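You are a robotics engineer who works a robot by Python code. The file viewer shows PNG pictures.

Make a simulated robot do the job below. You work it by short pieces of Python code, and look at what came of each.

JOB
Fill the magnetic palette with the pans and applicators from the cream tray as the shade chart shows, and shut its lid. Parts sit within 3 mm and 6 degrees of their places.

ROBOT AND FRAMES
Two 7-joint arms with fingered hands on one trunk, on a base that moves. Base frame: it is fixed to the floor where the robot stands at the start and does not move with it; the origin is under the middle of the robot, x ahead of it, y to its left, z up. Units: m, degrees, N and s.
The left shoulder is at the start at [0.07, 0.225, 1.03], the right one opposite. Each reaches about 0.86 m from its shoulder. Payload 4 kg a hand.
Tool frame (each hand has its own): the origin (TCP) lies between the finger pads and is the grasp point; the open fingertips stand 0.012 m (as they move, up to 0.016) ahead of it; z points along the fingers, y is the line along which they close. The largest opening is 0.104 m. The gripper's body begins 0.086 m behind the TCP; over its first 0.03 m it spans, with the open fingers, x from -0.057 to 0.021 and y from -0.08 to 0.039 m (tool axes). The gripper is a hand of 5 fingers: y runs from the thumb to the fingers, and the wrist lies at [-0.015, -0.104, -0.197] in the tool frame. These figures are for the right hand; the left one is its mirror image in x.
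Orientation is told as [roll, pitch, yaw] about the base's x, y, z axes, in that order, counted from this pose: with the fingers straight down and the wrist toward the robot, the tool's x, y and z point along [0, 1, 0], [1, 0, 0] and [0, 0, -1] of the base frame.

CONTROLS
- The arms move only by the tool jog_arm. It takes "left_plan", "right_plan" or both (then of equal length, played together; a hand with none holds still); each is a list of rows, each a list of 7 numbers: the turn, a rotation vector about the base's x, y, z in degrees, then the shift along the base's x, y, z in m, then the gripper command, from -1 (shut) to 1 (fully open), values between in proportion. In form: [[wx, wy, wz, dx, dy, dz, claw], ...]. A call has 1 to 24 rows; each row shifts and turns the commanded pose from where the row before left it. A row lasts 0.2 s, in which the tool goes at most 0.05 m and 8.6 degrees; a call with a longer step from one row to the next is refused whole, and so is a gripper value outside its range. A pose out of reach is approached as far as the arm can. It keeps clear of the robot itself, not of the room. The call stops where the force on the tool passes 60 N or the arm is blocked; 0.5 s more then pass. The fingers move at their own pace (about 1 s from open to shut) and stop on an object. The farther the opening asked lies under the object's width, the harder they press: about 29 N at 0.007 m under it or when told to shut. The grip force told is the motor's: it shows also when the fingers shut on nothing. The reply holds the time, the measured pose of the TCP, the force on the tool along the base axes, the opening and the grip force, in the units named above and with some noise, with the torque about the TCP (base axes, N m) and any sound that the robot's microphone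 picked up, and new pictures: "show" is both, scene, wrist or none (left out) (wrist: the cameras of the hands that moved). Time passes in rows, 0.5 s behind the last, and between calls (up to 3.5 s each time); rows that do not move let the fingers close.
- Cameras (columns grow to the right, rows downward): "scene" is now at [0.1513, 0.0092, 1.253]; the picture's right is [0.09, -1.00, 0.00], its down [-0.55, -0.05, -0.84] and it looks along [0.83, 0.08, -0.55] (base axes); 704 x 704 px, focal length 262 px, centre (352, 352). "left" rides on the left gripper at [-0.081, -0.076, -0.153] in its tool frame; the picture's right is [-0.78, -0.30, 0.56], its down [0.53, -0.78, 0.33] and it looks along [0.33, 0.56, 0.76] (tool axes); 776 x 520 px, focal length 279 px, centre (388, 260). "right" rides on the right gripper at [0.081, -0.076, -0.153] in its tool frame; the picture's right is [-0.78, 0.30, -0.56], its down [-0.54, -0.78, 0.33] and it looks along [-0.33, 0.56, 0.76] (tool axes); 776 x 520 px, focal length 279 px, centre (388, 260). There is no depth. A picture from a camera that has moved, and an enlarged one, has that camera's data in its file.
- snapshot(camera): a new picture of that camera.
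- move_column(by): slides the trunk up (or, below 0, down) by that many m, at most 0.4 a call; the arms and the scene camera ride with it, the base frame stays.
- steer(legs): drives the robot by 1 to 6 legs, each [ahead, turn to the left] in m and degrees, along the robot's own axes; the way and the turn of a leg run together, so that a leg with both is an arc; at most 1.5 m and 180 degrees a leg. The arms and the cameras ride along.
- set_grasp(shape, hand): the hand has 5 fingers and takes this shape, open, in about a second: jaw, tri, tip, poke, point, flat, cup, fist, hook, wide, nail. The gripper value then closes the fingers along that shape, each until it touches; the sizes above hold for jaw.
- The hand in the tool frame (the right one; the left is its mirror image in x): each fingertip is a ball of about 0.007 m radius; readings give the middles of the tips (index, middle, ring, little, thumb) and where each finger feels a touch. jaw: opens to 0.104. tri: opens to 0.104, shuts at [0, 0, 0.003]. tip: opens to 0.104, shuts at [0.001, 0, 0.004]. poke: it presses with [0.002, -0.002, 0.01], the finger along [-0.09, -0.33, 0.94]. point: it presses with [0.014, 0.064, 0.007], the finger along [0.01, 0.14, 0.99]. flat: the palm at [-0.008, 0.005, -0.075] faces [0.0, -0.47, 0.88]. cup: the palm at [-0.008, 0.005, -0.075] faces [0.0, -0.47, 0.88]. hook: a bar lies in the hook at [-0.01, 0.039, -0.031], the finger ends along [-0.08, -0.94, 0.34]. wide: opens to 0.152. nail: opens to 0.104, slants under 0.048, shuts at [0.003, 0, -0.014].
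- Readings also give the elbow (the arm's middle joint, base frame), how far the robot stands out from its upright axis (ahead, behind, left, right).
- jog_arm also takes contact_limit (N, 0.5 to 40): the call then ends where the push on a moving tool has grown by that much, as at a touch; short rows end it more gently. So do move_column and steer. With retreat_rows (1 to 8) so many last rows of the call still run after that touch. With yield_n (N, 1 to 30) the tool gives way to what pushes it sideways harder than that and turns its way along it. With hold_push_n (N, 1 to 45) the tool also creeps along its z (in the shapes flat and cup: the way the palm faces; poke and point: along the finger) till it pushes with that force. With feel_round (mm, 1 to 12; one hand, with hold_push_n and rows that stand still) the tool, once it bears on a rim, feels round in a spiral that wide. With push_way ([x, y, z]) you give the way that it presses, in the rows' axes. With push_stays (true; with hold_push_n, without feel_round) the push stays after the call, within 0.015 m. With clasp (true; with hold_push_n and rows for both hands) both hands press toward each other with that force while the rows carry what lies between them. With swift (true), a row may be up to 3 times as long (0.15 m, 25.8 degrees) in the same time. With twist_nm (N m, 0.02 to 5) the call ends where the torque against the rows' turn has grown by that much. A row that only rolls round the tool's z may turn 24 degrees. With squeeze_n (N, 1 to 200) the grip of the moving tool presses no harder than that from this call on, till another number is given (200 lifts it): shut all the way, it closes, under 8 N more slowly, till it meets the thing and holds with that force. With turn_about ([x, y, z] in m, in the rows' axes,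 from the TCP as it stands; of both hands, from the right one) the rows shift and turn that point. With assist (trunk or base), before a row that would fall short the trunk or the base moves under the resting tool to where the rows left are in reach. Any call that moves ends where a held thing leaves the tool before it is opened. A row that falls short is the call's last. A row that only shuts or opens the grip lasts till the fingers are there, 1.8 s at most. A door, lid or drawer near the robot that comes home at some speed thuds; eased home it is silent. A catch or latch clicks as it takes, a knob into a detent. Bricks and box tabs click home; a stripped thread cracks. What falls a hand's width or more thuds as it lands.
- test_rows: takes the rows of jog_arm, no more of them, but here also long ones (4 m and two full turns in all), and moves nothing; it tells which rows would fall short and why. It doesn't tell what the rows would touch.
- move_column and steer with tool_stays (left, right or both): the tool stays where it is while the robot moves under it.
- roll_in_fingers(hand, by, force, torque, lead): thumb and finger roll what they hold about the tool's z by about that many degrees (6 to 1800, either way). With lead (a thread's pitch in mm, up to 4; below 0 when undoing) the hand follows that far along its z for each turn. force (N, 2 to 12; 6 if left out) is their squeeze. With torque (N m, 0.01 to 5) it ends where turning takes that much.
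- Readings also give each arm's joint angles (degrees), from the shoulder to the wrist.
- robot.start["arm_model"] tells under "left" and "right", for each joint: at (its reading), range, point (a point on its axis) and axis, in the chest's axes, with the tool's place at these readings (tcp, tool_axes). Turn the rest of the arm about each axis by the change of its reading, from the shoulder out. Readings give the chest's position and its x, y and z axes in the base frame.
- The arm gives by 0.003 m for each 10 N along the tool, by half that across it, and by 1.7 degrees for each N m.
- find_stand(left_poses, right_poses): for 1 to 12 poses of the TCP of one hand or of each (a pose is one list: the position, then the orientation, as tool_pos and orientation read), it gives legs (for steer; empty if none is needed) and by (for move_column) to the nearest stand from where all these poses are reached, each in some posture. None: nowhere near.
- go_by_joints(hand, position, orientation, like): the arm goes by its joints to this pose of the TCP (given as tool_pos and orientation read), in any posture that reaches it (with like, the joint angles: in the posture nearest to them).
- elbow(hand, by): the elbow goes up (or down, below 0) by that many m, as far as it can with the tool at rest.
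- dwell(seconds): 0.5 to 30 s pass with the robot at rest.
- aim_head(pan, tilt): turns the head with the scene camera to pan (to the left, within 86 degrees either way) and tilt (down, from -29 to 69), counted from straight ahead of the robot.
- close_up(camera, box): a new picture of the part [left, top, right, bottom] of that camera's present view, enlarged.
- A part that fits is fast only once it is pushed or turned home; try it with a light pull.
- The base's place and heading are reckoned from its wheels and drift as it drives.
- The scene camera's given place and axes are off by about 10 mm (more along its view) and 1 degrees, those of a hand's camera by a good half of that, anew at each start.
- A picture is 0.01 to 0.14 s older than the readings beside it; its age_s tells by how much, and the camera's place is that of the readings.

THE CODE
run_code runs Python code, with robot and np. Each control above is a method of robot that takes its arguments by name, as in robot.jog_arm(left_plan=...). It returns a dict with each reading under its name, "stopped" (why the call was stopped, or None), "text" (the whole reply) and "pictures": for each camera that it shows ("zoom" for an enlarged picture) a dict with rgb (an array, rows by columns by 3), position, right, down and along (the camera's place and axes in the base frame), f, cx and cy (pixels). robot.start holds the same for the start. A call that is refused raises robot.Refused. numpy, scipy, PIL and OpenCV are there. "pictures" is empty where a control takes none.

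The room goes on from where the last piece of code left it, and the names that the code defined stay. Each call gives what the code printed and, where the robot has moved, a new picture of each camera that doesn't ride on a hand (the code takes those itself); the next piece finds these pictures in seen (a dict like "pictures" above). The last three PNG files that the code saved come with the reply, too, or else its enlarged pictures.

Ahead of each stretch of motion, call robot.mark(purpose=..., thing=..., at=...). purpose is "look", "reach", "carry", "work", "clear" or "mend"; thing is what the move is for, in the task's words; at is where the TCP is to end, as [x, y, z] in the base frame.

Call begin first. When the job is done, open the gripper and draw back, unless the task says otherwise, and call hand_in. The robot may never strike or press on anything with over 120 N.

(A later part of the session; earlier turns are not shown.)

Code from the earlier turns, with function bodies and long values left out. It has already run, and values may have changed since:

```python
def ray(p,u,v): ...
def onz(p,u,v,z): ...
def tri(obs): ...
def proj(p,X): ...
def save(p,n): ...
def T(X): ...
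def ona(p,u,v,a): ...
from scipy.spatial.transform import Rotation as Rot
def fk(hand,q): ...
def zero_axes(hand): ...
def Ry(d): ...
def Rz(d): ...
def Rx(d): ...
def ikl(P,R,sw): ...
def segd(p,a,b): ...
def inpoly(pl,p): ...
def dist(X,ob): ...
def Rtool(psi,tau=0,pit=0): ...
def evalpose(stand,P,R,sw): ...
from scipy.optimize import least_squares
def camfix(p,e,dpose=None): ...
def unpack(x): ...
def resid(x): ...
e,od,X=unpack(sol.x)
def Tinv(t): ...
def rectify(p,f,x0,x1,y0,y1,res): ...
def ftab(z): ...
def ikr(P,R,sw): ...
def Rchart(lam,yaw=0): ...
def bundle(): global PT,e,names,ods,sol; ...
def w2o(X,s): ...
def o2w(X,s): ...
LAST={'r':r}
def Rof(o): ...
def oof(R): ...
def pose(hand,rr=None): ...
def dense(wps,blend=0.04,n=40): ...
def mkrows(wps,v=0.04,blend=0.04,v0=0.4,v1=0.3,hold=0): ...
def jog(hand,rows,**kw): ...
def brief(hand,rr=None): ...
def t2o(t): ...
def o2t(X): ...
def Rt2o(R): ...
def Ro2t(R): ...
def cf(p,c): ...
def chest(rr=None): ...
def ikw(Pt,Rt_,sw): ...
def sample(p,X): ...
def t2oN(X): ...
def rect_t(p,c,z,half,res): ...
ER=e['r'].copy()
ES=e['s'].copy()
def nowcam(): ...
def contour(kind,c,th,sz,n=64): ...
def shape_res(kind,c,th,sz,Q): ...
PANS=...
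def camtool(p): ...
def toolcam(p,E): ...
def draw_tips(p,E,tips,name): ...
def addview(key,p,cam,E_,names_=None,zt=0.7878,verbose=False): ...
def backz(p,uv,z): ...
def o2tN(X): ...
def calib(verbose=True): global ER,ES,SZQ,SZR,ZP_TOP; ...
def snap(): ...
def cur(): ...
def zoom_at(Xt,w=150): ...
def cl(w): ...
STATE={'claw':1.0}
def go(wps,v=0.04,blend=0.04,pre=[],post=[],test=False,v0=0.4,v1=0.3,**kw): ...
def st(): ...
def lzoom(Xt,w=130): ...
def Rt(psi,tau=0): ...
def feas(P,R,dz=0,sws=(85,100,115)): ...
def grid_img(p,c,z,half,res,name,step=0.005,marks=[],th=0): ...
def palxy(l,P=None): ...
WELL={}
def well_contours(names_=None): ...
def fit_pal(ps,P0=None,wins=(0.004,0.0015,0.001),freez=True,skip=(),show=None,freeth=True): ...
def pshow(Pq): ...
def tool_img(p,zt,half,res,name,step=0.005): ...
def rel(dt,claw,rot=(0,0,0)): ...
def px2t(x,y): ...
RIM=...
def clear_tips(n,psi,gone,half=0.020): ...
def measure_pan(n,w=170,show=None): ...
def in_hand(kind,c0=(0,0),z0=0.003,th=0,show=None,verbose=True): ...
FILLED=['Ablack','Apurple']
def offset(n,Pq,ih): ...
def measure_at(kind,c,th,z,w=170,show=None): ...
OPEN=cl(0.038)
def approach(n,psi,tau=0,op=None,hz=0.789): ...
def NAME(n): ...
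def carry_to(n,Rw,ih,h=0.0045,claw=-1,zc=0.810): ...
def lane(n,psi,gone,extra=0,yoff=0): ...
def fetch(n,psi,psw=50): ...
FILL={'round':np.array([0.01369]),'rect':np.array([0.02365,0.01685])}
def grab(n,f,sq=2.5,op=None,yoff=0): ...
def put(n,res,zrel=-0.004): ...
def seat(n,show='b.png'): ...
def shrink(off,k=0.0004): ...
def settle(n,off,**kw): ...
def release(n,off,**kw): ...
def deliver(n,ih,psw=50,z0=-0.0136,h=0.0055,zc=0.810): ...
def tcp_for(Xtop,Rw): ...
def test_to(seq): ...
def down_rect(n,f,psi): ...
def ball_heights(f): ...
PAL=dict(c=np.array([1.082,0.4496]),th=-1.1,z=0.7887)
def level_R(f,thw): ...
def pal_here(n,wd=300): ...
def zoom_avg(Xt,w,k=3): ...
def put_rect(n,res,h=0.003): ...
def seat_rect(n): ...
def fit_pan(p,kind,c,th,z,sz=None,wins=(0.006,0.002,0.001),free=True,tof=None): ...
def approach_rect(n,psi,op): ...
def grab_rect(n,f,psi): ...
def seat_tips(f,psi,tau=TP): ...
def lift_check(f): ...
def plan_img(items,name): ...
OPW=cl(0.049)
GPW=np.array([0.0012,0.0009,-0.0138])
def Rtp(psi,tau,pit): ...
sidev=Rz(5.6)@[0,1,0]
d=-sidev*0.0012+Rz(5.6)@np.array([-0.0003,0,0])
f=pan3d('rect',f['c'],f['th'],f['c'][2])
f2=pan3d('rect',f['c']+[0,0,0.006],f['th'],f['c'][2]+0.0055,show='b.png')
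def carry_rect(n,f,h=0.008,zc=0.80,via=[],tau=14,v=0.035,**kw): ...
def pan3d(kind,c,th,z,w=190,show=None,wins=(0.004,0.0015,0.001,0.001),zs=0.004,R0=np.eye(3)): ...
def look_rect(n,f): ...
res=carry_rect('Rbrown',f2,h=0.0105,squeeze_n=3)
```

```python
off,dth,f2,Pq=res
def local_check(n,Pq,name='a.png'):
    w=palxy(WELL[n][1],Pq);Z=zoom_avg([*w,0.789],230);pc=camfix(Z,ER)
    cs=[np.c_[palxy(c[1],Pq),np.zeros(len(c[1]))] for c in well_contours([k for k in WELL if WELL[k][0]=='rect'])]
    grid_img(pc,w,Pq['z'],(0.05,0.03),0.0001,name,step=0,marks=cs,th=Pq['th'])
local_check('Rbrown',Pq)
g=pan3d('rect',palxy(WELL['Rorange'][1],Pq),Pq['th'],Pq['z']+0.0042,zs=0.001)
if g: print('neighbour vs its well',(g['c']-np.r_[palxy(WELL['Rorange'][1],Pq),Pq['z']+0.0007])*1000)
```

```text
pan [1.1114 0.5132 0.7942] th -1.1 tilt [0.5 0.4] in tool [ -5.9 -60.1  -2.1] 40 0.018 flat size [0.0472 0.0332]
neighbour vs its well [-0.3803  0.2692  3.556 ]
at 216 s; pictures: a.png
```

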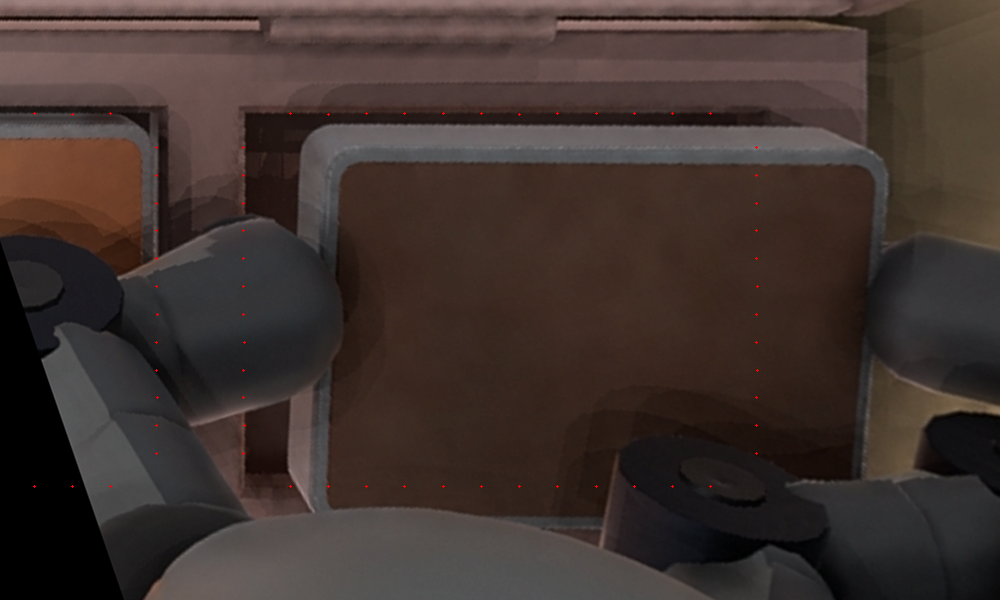

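```python
OPL=cl(0.0505)
def put_rect(n,res,h=0.0048,back=0.0002):
    off,dth,f2,Pq=res;off=off-[0,back,0]
    if f2['n']<30 or f2['rms']>0.12 or np.linalg.norm(off[:2])>0.005 or abs(dth)>4 or not 0.001<off[2]<0.014: print('check');return False,res
    o=shrink(off,0.0002);dz=min(0,h-off[2]);P,R=cur();rot=np.array([0,-f2['tilt'][1]*0.8,-dth]);c=f2['bot']-P;o+=Rot.from_rotvec(np.radians(rot)).as_matrix()@c-c
    r=jog('right',[rel([-o[0],-o[1],dz*0.4],-1,rot),rel([0,0,dz*0.6],-1)],contact_limit=2);st()
    res=look_rect(n,f2);off,dth,f2,Pq=res;off=off-[0,back,0]
    if np.linalg.norm(off[:2])>0.0012 or abs(dth)>0.9 or f2['n']<30: print('still off');return False,res
    o=shrink(off,0.00015);dz=0 if r['stopped'] else min(0,h-off[2])
    r=jog('right',[rel([-o[0],-o[1],dz],-1),rel([0,0,0],-1),rel([0,0,0],-1),rel([0,0,0],OPL)]);STATE['claw']=OPL;st()
    return seat_rect(n),res
ok,res=put_rect('Rbrown',res);print(ok)
```

```text
P [1.1721 0.5187 0.7891] o [14.12 -0.54 -0.89] F [0.3, -0.1, -0.4] w 0.0456 g 3.0 tips [0.0012, 0.0308, -0.0134] [0.0019, -0.0315, -0.0138] q [ 58.  53. -66.  26.  42. -68. 113.] t 216.6
    right_touch: [[0.0014, 0.0256, -0.0138], -, -, -, [0.0013, -0.0244, -0.0145]]
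pan [1.1739 0.5128 0.8009] th -0.9 tilt [ 7.2 -0.6] in tool [ -2.8   2.  -12.8] 50 0.072 flat size [0.0471 0.0332]
PAL c [1.0825 0.4507] th -1.08 z 0.7885 grow -0.01 n 94/103 rms 0.10
offset mm [0.32 0.78 4.78] dth 0.23 balls [1.1 1.5]
P [1.1709 0.5172 0.7899] o [14.21 -0.48 -0.91] F [1.0, -0.9, 2.2] w 0.0507 g 0.1 tips [0.0005, 0.0319, -0.0119] [0.0012, -0.0332, -0.0135] q [ 58.  53. -66.  27.  42. -68. 113.] t 218.3
    right_touch: [-, -, -, -, [-0.0028, -0.0332, -0.0046]]
PAL c [1.0815 0.4496] th -0.95 z 0.7886 grow 0.03 n 96/116 rms 0.12
pan [1.1734 0.5125 0.7924] th -1.1 tilt [ 0.2 -0. ] in tool [-3.9  2.5 -3.5] 57 0.038 flat size [0.0471 0.0332]
SEAT Rbrown [0.86 0.41 3.17] dth -0.17
True
at 218 s; pictures: scene, b.png, a.png
```

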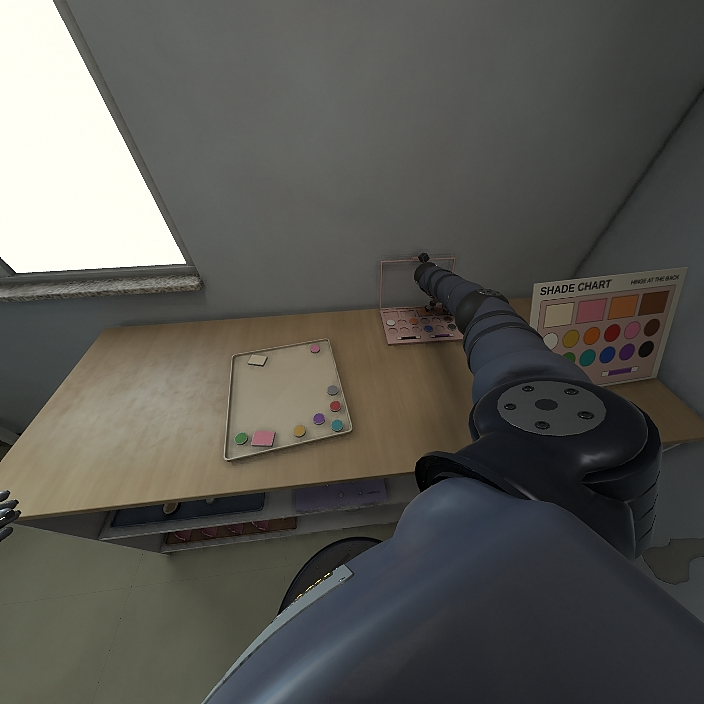

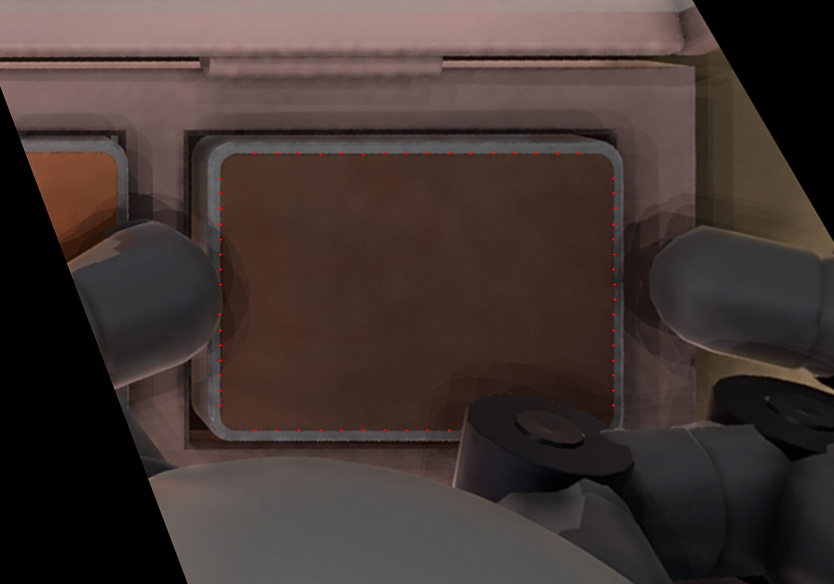

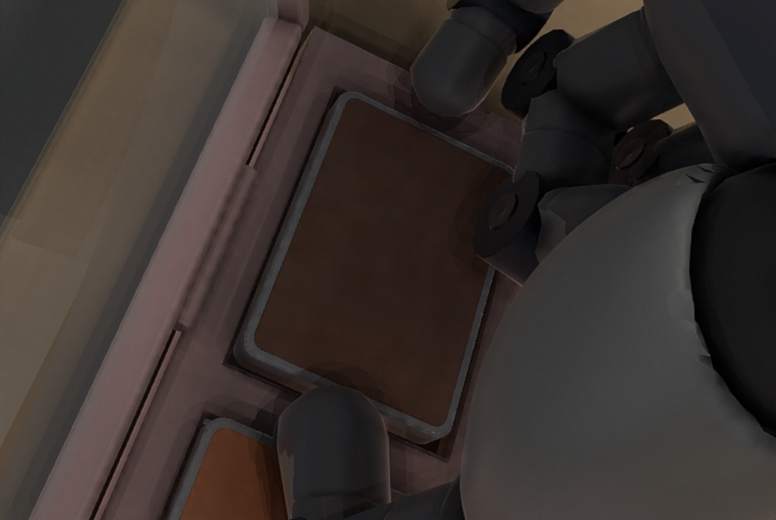

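```python
def szoom(box): 
    Zs=[robot.close_up(camera='scene',box=box)['pictures']['zoom'] for i in range(3)];Z=dict(Zs[-1]);Z['rgb']=np.mean([z_['rgb'] for z_ in Zs],0).round().astype(np.uint8);return camfix(Z,ES)
def tie(pc,ns):
    sh=[]
    for n in ns:
        d=PANS[n];g=fit_pan(pc,d['kind'],d['c'],d['th'],0.7887,wins=(0.006,0.002,0.001));sh.append(g['c'][:2]-d['c'][:2]);print(n,(sh[-1]*1000).round(1),g['n'])
    pc=dict(pc);pc['position']=pc['position']-Rt2o(np.eye(3))@np.r_[np.mean(sh,0),0];return pc
def rimmarks(): return [np.c_[np.linspace(a,b,200),np.zeros(200)] for a,b in RIM]
pA=tie(szoom([275,370,365,460]),['purple','gray','red','teal','yellow'])
grid_img(pA,(0.745,0.16),0.7895,(0.085,0.095),0.0002,'a.png',step=0.01,marks=rimmarks())
pB=tie(szoom([215,395,295,475]),['green','Rpink'])
grid_img(pB,(0.565,0.11),0.7895,(0.075,0.065),0.00016,'b.png',step=0.01,marks=rimmarks())
pC=szoom([280,320,350,390]);g=fit_pan(pC,'round',PANS['pink']['c'],0,0.7887);print(g['c'],g['n']);pC=tie(pC,['pink'])
grid_img(pC,(0.725,0.375),0.7895,(0.065,0.055),0.00015,'c.png',step=0.01,marks=rimmarks());
```

```text
purple [ 0.2 -0.2] 64
gray [ 0.2 -0.4] 64
red [ 0.2 -0.2] 64
teal [ 0.2 -0.2] 64
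yellow [ 0.2 -0.1] 64
green [ 0.3 -0.3] 64
Rpink [ 0.3 -0.3] 64
[0.723  0.3773 0.7887] 64
pink [ 0.8 -1.2] 64
at 218 s; pictures: a.png, b.png, c.png
```

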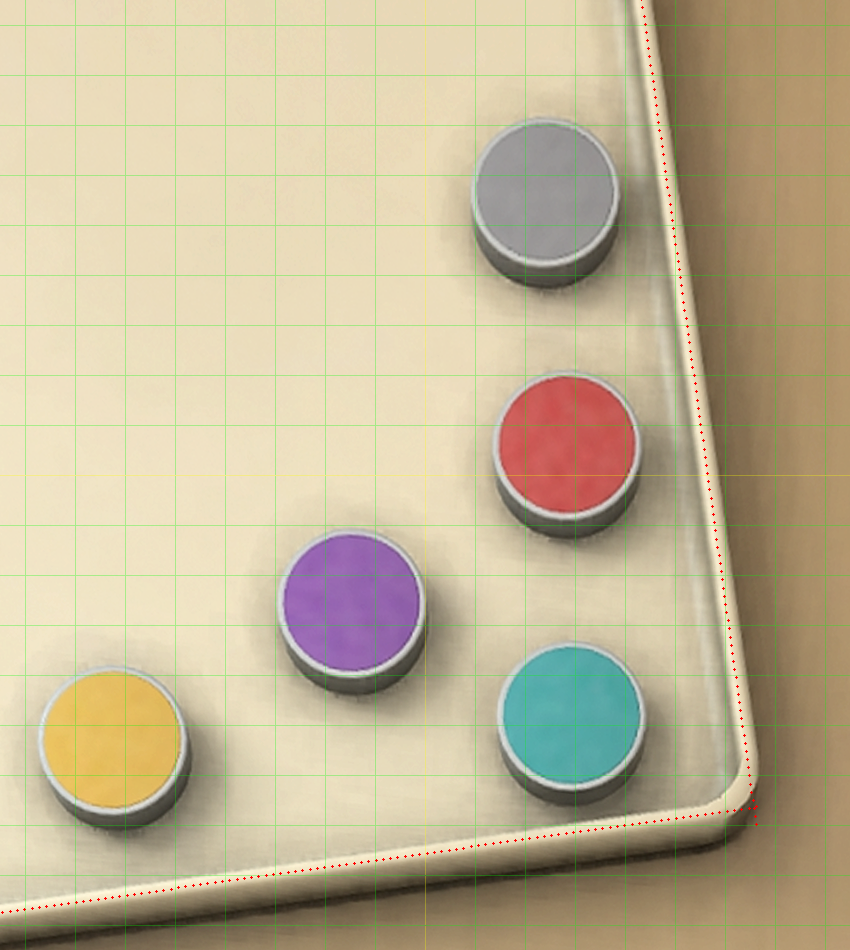

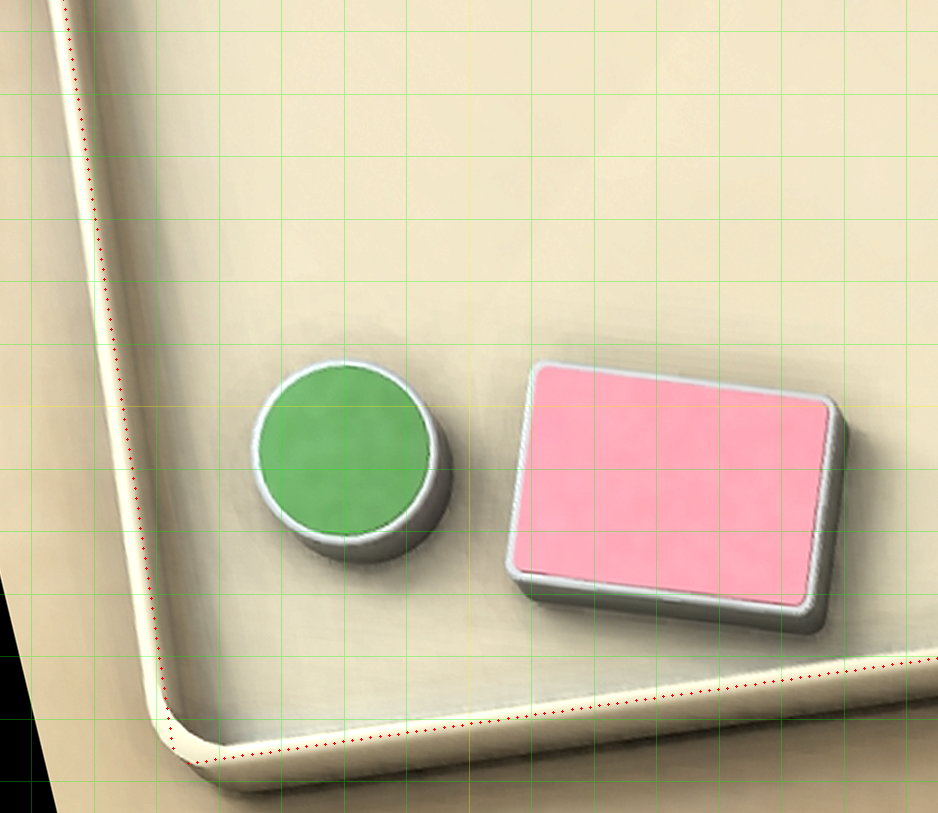

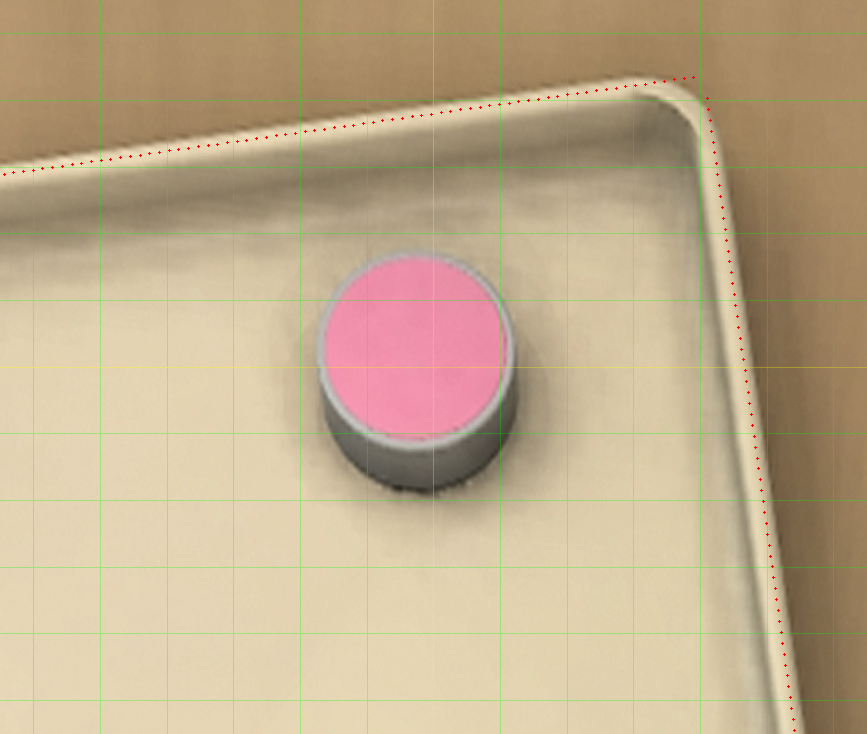

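```python
import inspect
names=['fetch','put','approach','grab','carry_to','deliver','settle','release','seat','go','rel','cl','cur','st','lane','clear_tips','carry_rect','put_rect','seat_rect','approach_rect','grab_rect','pan3d','fit_pan','measure_at','in_hand','mkrows','jog','feas','test_to','Rt','Rtp','local_check','pal_here']
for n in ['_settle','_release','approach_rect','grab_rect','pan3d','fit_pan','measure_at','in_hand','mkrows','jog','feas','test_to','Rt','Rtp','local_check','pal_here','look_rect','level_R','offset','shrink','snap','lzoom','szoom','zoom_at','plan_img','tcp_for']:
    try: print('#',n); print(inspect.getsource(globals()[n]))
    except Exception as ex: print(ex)
print({k:(v['kind'],np.round(v['c'],4).tolist(),round(float(v['th']),1),v.get('gone')) for k,v in PANS.items()})
print(RIM, WELL, PAL, OPEN, OPW, OPL, GPW)
pl=robot.snapshot(camera='left')['pictures']['left']
save(pl,'a.png')
```

```text
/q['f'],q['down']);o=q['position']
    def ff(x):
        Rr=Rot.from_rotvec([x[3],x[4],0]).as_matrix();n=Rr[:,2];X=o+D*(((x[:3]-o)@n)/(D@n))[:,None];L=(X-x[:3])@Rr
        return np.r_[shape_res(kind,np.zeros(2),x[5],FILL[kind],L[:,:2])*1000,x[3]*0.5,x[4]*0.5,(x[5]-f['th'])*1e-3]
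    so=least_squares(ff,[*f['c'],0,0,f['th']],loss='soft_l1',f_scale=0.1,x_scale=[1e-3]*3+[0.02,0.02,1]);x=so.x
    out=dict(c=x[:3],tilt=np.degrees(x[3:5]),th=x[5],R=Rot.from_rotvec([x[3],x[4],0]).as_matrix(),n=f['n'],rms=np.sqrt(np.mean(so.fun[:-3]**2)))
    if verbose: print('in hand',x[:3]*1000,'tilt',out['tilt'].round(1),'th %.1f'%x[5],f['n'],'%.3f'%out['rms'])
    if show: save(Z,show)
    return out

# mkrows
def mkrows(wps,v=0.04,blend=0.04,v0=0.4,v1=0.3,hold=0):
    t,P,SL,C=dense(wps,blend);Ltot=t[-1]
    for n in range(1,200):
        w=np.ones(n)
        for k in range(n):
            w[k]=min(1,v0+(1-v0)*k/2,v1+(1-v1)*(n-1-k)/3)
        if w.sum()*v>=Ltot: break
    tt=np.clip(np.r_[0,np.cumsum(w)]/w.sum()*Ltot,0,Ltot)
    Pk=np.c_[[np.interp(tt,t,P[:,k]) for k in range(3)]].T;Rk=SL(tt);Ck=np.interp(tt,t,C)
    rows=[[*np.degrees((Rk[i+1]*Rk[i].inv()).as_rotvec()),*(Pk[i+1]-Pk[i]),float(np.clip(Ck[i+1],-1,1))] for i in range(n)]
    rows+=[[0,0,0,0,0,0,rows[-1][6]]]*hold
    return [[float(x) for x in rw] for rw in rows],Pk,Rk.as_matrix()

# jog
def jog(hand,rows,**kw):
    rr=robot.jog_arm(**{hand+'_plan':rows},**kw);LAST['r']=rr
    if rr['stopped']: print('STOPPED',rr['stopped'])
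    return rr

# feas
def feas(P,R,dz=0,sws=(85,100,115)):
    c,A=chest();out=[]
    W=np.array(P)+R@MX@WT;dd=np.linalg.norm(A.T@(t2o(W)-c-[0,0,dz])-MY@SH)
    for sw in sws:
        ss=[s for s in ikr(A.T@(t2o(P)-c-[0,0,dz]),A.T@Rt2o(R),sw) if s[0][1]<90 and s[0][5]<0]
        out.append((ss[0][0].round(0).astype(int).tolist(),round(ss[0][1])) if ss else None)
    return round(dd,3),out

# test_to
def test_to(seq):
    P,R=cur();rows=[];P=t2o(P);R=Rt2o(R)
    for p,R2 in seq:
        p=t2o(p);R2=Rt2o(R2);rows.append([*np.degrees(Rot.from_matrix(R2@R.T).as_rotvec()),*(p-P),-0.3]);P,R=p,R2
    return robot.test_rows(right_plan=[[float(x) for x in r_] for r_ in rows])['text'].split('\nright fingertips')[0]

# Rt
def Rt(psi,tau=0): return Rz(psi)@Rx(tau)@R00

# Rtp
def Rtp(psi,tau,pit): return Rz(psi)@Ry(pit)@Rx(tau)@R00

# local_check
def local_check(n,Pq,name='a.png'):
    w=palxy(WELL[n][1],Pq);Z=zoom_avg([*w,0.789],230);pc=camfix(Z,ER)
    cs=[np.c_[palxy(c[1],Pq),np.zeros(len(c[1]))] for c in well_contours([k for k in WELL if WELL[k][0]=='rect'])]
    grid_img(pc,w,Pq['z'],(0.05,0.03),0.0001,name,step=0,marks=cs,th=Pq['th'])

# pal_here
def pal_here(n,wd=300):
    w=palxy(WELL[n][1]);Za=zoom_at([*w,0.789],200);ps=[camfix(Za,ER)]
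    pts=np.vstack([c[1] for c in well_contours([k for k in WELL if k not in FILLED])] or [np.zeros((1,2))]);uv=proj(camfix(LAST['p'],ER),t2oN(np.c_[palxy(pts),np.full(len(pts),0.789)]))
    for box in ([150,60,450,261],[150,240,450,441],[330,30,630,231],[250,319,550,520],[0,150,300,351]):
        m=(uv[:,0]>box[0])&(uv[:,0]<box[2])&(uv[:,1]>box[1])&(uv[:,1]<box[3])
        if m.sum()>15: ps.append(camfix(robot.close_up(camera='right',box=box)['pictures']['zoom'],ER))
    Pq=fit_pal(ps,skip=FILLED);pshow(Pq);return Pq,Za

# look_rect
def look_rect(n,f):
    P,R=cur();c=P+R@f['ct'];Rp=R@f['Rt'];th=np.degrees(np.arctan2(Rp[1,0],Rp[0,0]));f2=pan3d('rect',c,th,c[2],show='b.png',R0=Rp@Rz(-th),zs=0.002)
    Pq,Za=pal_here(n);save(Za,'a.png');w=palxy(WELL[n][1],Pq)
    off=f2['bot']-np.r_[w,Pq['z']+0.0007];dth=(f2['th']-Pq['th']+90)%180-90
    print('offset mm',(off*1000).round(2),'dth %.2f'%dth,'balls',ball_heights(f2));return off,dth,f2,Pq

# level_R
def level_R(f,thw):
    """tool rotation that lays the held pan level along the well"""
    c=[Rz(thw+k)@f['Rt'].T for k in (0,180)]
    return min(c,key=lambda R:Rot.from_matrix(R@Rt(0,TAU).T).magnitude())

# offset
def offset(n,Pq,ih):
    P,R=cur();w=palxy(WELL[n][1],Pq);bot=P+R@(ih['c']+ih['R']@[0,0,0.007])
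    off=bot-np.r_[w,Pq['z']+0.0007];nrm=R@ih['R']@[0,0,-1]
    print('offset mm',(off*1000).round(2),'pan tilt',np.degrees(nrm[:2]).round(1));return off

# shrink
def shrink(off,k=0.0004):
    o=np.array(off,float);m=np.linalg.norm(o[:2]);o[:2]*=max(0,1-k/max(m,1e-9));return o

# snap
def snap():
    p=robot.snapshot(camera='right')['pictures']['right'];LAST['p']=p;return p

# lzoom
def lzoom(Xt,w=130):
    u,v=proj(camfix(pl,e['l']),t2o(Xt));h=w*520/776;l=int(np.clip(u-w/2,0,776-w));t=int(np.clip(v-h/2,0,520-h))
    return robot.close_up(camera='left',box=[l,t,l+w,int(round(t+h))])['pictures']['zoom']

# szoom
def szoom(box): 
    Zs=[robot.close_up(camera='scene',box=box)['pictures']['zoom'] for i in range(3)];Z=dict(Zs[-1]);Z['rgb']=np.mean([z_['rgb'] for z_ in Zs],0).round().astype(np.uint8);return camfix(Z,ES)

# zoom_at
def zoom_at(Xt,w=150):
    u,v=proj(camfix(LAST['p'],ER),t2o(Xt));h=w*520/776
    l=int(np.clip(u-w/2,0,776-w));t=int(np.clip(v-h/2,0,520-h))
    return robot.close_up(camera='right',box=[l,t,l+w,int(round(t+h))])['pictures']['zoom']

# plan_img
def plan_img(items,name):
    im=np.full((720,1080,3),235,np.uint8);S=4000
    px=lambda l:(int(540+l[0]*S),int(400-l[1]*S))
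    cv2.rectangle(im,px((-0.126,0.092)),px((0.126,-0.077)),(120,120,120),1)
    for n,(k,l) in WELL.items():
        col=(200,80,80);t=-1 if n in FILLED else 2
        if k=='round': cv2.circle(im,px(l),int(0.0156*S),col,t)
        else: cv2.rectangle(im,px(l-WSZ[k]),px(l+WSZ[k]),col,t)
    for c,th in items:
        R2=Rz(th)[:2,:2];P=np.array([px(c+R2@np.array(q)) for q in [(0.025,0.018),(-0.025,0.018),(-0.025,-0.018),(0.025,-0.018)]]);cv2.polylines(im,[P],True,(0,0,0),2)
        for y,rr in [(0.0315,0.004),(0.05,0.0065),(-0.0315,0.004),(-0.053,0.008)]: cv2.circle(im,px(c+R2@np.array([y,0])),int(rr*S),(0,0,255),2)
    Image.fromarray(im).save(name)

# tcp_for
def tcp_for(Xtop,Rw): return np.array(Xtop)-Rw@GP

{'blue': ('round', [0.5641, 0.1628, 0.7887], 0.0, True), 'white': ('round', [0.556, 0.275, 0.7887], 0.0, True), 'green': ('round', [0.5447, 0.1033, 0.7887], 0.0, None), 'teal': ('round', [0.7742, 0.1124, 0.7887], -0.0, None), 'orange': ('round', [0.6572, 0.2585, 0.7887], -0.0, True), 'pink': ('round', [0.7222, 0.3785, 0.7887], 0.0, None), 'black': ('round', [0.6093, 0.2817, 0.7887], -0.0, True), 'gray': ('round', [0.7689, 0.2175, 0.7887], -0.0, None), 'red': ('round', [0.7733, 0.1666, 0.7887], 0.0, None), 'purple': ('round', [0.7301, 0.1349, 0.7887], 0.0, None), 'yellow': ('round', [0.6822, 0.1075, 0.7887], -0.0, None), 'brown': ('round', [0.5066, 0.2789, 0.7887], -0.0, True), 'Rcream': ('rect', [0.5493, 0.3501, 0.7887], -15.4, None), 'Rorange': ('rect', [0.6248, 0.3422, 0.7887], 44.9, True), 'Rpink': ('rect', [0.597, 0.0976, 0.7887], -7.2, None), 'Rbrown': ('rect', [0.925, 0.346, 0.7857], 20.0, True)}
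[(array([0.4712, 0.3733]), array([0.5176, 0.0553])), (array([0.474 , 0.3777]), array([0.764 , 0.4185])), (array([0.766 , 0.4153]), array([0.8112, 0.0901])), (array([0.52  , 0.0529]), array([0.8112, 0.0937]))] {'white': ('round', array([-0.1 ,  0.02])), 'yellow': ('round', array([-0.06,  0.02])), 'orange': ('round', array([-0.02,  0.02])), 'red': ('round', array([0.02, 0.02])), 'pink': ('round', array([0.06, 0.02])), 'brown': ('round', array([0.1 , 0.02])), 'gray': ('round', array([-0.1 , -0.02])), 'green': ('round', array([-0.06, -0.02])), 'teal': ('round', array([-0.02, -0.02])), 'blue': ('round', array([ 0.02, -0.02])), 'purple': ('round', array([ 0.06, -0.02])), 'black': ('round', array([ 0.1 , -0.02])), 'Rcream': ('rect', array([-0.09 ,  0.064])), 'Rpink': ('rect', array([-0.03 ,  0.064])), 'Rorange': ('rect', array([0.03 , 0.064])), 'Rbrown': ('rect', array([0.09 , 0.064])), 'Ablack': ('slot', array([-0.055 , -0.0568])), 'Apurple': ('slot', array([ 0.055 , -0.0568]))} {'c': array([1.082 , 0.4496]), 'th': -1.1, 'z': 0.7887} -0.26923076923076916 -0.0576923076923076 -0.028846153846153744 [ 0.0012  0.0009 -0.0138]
at 218 s; pictures: a.png
```

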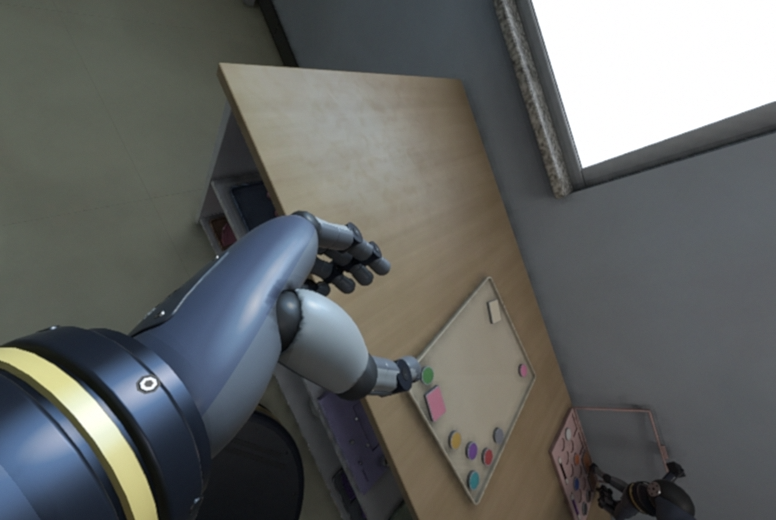

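```python
pl=robot.snapshot(camera='left')['pictures']['left']
Z=lzoom([0.66,0.23,0.785],260);save(Z,'a.png')
Z=lzoom([1.08,0.45,0.785],200);save(Z,'b.png')
s_=robot.snapshot(camera='scene')['pictures']['scene'];save(s_,'c.png')
gone=[k for k in PANS if PANS[k].get('gone')]
for n in ['purple','yellow','pink','gray','red','teal','green']:
    L=[(round(lane(n,ps,gone)*1000,1),ps) for ps in range(0,360,5)]
    print(n,sorted(L,reverse=True)[:8])
```

```text
purple [(np.float64(3.9), 250), (np.float64(2.7), 245), (np.float64(2.3), 255), (np.float64(2.2), 185), (np.float64(2.2), 65), (np.float64(2.0), 300), (np.float64(1.4), 305), (np.float64(0.9), 260)]
yellow [(np.float64(7.5), 175), (np.float64(6.5), 170), (np.float64(5.0), 345), (np.float64(4.5), 180), (np.float64(4.3), 350), (np.float64(3.7), 0), (np.float64(3.3), 355), (np.float64(2.7), 165)]
pink [(np.float64(1.2), 40), (np.float64(0.3), 340), (np.float64(-0.0), 35), (np.float64(-1.4), 345), (np.float64(-1.5), 155), (np.float64(-1.6), 30), (np.float64(-1.9), 220), (np.float64(-2.0), 45)]
gray [(np.float64(-1.5), 300), (np.float64(-3.8), 120), (np.float64(-3.9), 295), (np.float64(-4.4), 255), (np.float64(-5.0), 305), (np.float64(-5.5), 115), (np.float64(-5.5), 70), (np.float64(-5.6), 75)]
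red [(np.float64(-1.2), 120), (np.float64(-1.4), 300), (np.float64(-2.3), 305), (np.float64(-3.3), 70), (np.float64(-3.9), 115), (np.float64(-4.9), 125), (np.float64(-5.5), 295), (np.float64(-5.5), 250)]
teal [(np.float64(-7.4), 245), (np.float64(-7.5), 290), (np.float64(-7.7), 310), (np.float64(-7.9), 195), (np.float64(-7.9), 180), (np.float64(-7.9), 10), (np.float64(-7.9), 5), (np.float64(-8.1), 295)]
green [(np.float64(0.3), 245), (np.float64(-1.4), 310), (np.float64(-1.6), 250), (np.float64(-2.0), 305), (np.float64(-2.8), 240), (np.float64(-3.3), 255), (np.float64(-3.4), 65), (np.float64(-3.6), 300)]
at 218 s; pictures: a.png, b.png, c.png
```

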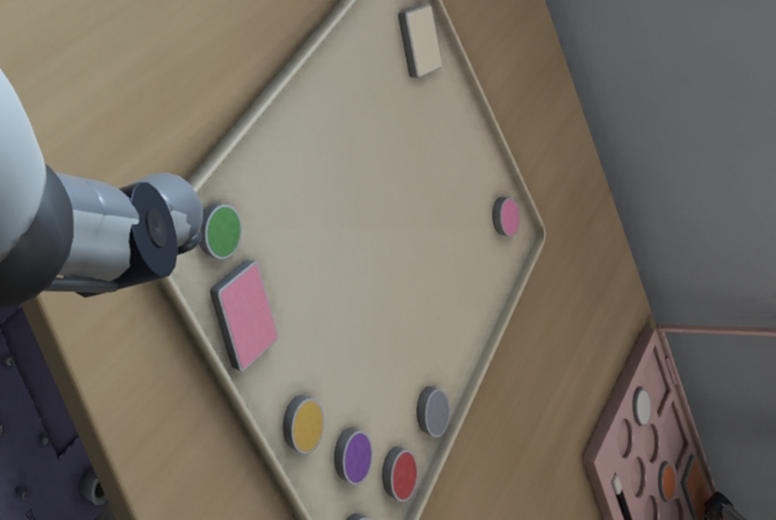

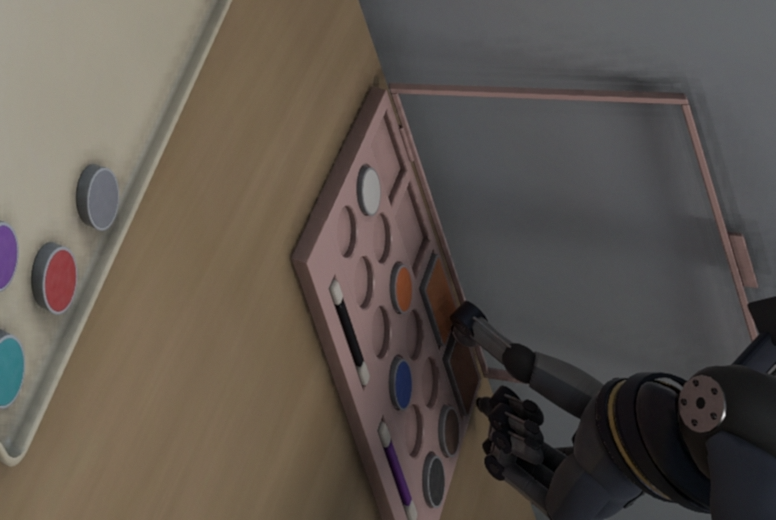

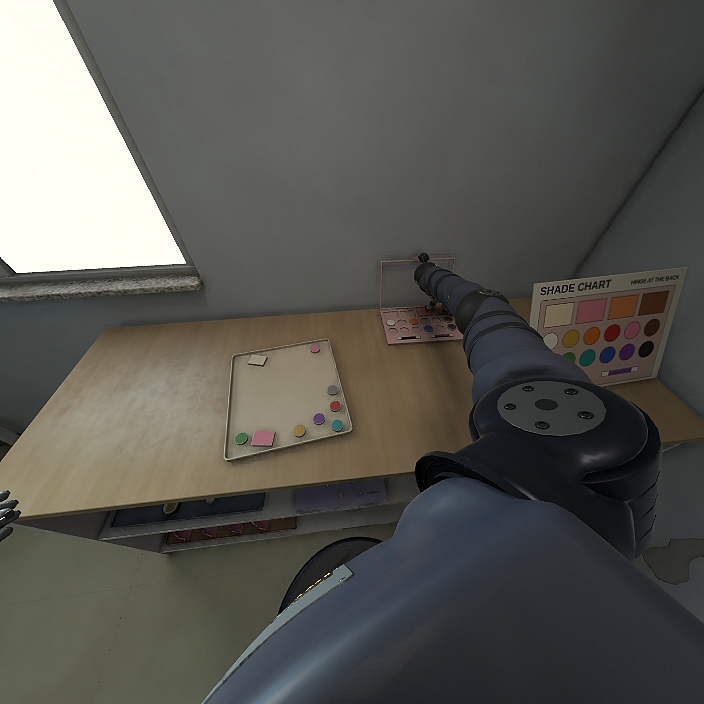

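```python
f=approach('purple',65)
if f is not None:
    P,R=cur();print('d',(f['c3']-(P+R@[0.0018,0,-0.0138]))*1000)
    PANS['purple']['c']=np.r_[f['c3'][:2],0.7887]
    gone=[k for k in PANS if PANS[k].get('gone')]
    print('lane',lane('purple',65,gone))
    save(zoom_at(f['c3'],330),'a.png')
```

```text
P [0.7331 0.1328 0.7869] o [-0.42  0.1  65.13] F [0.3, -0.4, 0.2] w 0.0383 g 0.0 tips [0.0019, 0.0255, -0.0135] [0.0022, -0.0265, -0.0158] q [  59.   38.  -95.  121.   34. -112.  140.] t 222.1
c [0.7325 0.1363 0.7887] c3 [0.7327 0.1364 0.7883] th 0.0 [0.0273] 64 0.03
pan in tool [ 1.8  3.1 -1.4]
d [  1.3959   2.7295 -12.4069]
lane 0.0021901315369925707
at 222 s; pictures: scene, a.png
```

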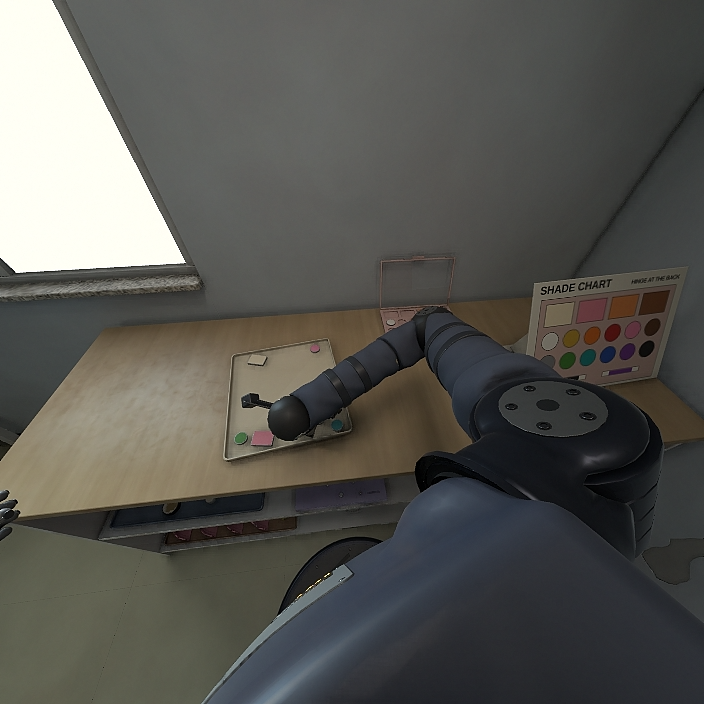

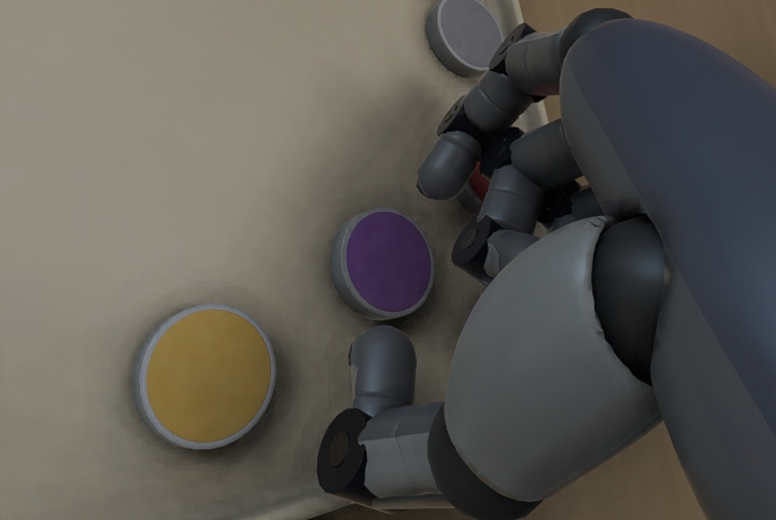

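```python
def grip_ok(ih): return bool(ih and ih['n']>30 and 0.02<LAST['r']['right_width']<0.031 and ih['c'][2]<-0.0125 and np.abs(ih['tilt']).max()<4)
ih=grab('purple',f)
res=None
if grip_ok(ih):
    res=deliver('purple',ih,psw=48,h=0.009)
    save(zoom_at([*palxy(WELL['purple'][1]),0.789],330),'b.png')
else: print('grip?')
```

```text
P [0.7329 0.136  0.7747] o [-0.21  0.15 65.06] F [0.4, 0.7, 2.0] w 0.0293 g 2.2 tips [0.0017, 0.0202, -0.0153] [0.0017, -0.0234, -0.0161] q [  58.   38.  -95.  119.   33. -111.  140.] t 224.2
    right_touch: [[0.0047, 0.0149, -0.0098], -, -, -, [0.0018, -0.0176, -0.0128]]
in hand [  1.5137   0.655  -14.0873] tilt [-0.3 -0.1] th 0.0 61 0.038
P [1.1434 0.4254 0.7909] o [-0.07 -0.18 48.19] F [-0.9, 0.8, -0.4] w 0.0263 g 2.9 tips [0.002, 0.0199, -0.0142] [0.0022, -0.0213, -0.0149] q [ 60.  82. -90.  77.  49. -54.  94.] t 227.8
    right_touch: [[0.0023, 0.0148, -0.0136], -, -, -, [0.0011, -0.0155, -0.015]]
in hand [  1.6723   1.214  -13.1757] tilt [ 0.5 -0.5] th 0.0 60 0.040
PAL c [1.0819 0.4496] th -1.10 z 0.7890 grow 0.03 n 458/492 rms 0.14
offset mm [ 1.48 -1.17  7.43] pan tilt [-0.2  0.6]
at 228 s; pictures: scene, a.png, b.png
```

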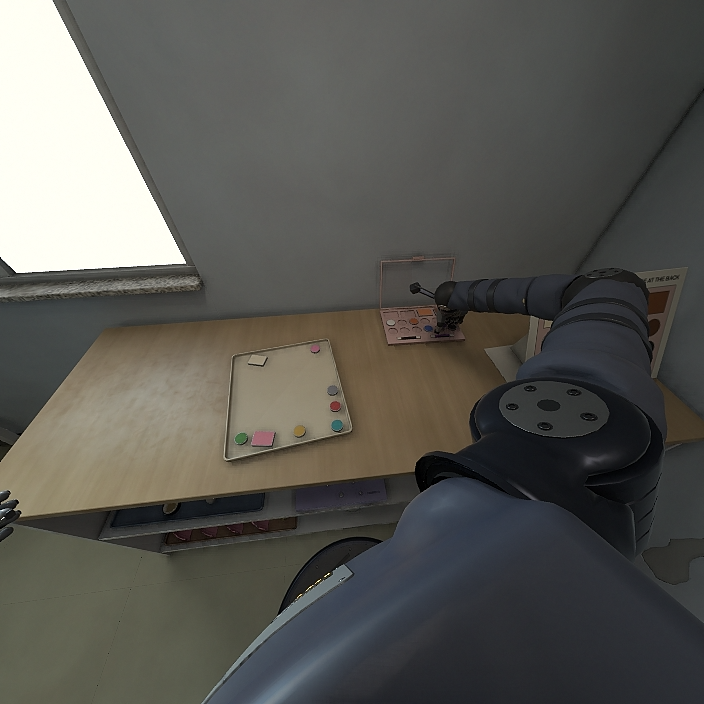

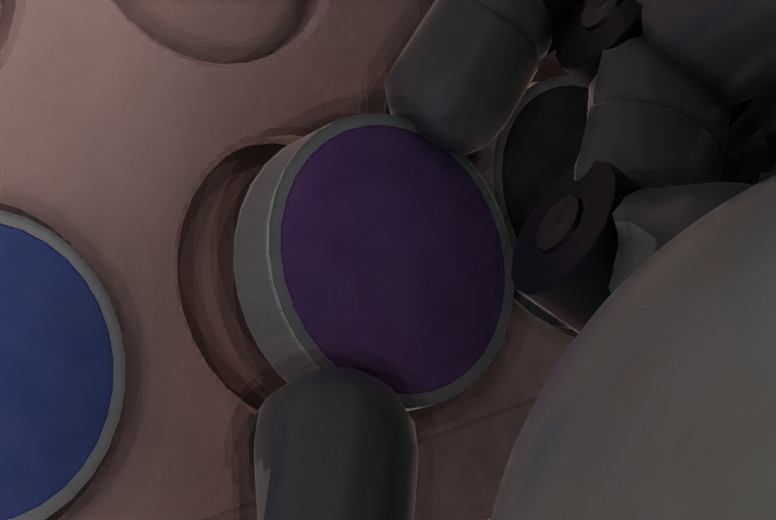

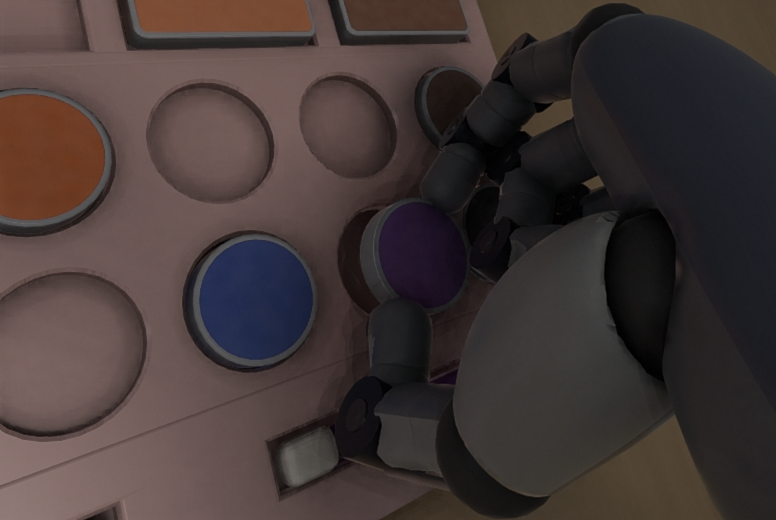

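```python
print(LAST['r']['right_elbow'] if 'right_elbow' in LAST['r'] else [k for k in LAST['r']])
ok=put('purple',res,zrel=-0.002);print(ok,FILLED)
```

```text
[1.4547, -0.3796, 1.1491]
P [1.1418 0.4267 0.7874] o [-0.14 -0.16 48.27] F [-0.2, -0.7, -0.1] w 0.0263 g 2.6 tips [0.002, 0.0199, -0.0142] [0.0022, -0.0213, -0.0149] q [ 59.  82. -90.  77.  48. -54.  94.] t 228.5
    right_touch: [[0.002, 0.0147, -0.014], -, -, -, [0.0015, -0.0154, -0.0151]]
in hand [  1.6261   1.2576 -13.0845] tilt [ 0.3 -0.6] th 0.0 60 0.040
PAL c [1.0818 0.4498] th -1.00 z 0.7881 grow 0.04 n 444/476 rms 0.14
offset mm [ 0.01 -0.12  4.72] pan tilt [-0.4  0.6]
P [1.1419 0.4273 0.7872] o [-0.17 -0.23 48.17] F [-0.3, -1.4, 0.0] w 0.0355 g 0.0 tips [0.0027, 0.0248, -0.0146] [0.0024, -0.0258, -0.0148] q [ 59.  82. -90.  76.  48. -53.  94.] t 230.4
PAL c [1.0812 0.4503] th -1.09 z 0.7901 grow 0.04 n 431/461 rms 0.13
c [1.1409 0.4288 0.7941] c3 [1.141  0.4288 0.794 ] th -1.1 [0.0274] 64 0.03
SEAT purple [ 0.21 -0.4   3.22] [ 0.15 -0.4 ]
True ['Ablack', 'Apurple', 'orange', 'black', 'white', 'brown', 'blue', 'Rorange', 'Rbrown', 'purple']
at 230 s; pictures: scene, a.png, b.png
```

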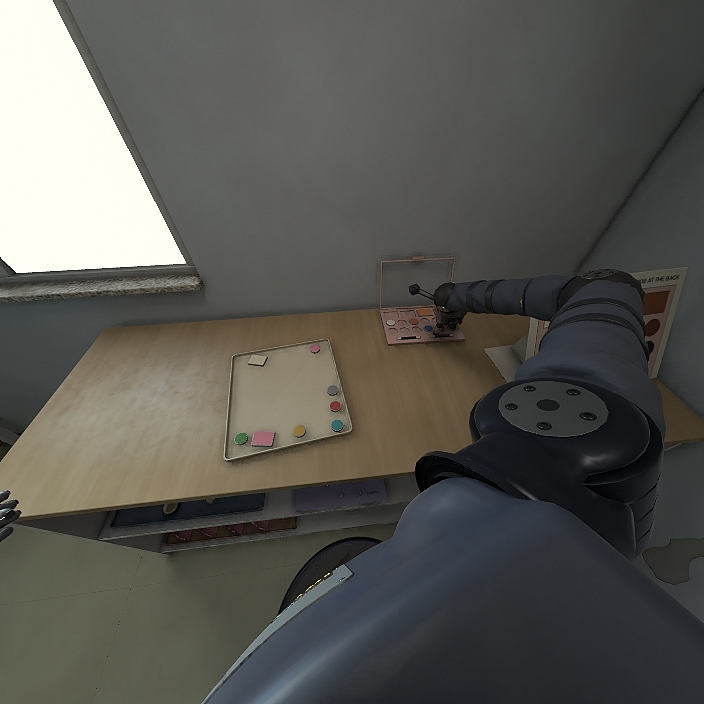

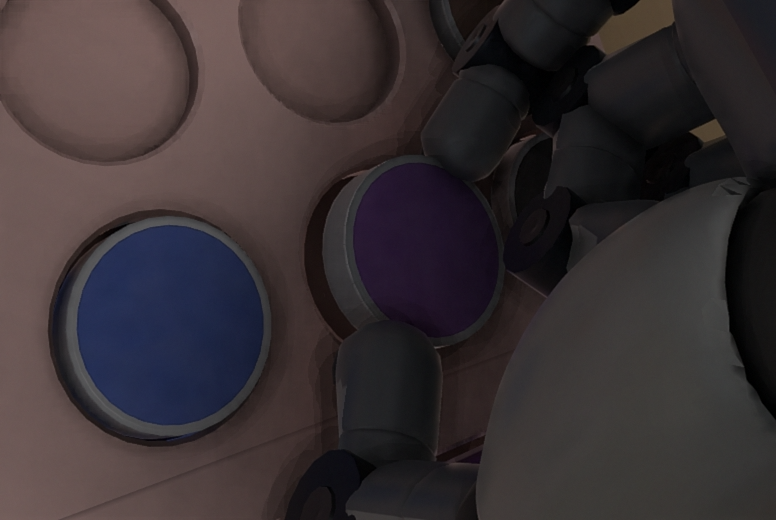

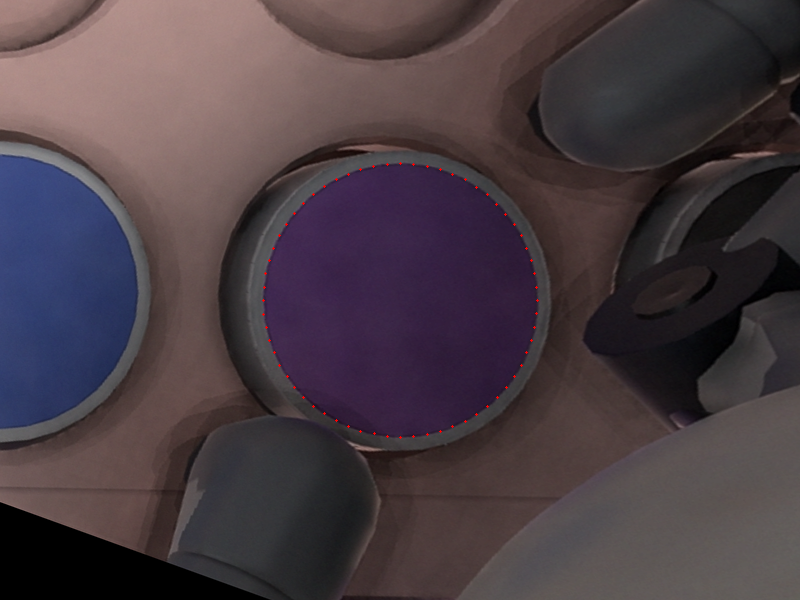

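```python
print(LAST['r']['right_fingertips'])
pl=robot.snapshot(camera='left')['pictures']['left']
P,R=cur()
Zs=[lzoom(P+[0,0,0.02],90) for i in range(4)];Z=dict(Zs[0]);Z['rgb']=np.clip(np.mean([z_['rgb'] for z_ in Zs],0)*1.6,0,255).astype(np.uint8);save(Z,'a.png')
Zl_=camfix(Z,e['l'])
snap();Z2=zoom_avg(P+R@[-0.015,0.02,-0.02],260);Z2b=dict(Z2);Z2b['rgb']=np.clip(Z2['rgb'].astype(float)*1.8,0,255).astype(np.uint8);save(Z2b,'b.png');Zr_=camfix(Z2,ER)
d=PANS['Rcream']
for tau in (0,4,8,14):
    Rw=Rtp(164.7,tau,-0.7);tg=np.r_[d['c'][:2],0.7887]-Rw@GPW
    print(tau,feas(tg,Rw),test_to([(np.r_[P[:2],0.82],R),(np.r_[tg[:2],0.82],Rw),(tg,Rw)]))
```

```text
[[0.0027, 0.0248, -0.0146], [-0.0098, -0.004, -0.046], [-0.0246, -0.0071, -0.0572], [-0.0371, -0.0075, -0.0625], [0.0024, -0.0258, -0.0148]]
0 (np.float64(0.586), [([72, 27, -95, 55, 98, -33, -22], 50), ([64, 27, -78, 55, 85, -40, -22], 50), ([57, 25, -62, 55, 73, -47, -24], 48)]) every row is in reach
4 (np.float64(0.595), [([71, 26, -95, 51, 107, -36, -29], 49), ([65, 26, -78, 51, 92, -42, -27], 49), ([58, 24, -62, 51, 79, -49, -28], 47)]) every row is in reach
8 (np.float64(0.604), [([71, 25, -94, 46, 115, -39, -35], 44), ([65, 25, -78, 46, 100, -44, -32], 44), ([59, 23, -62, 46, 86, -50, -32], 44)]) every row is in reach
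14 (np.float64(0.619), [([71, 22, -94, 38, 126, -45, -43], 36), ([66, 22, -78, 38, 110, -49, -40], 36), ([61, 20, -62, 38, 95, -54, -38], 36)]) every row is in reach
at 230 s; pictures: scene, a.png, b.png
```

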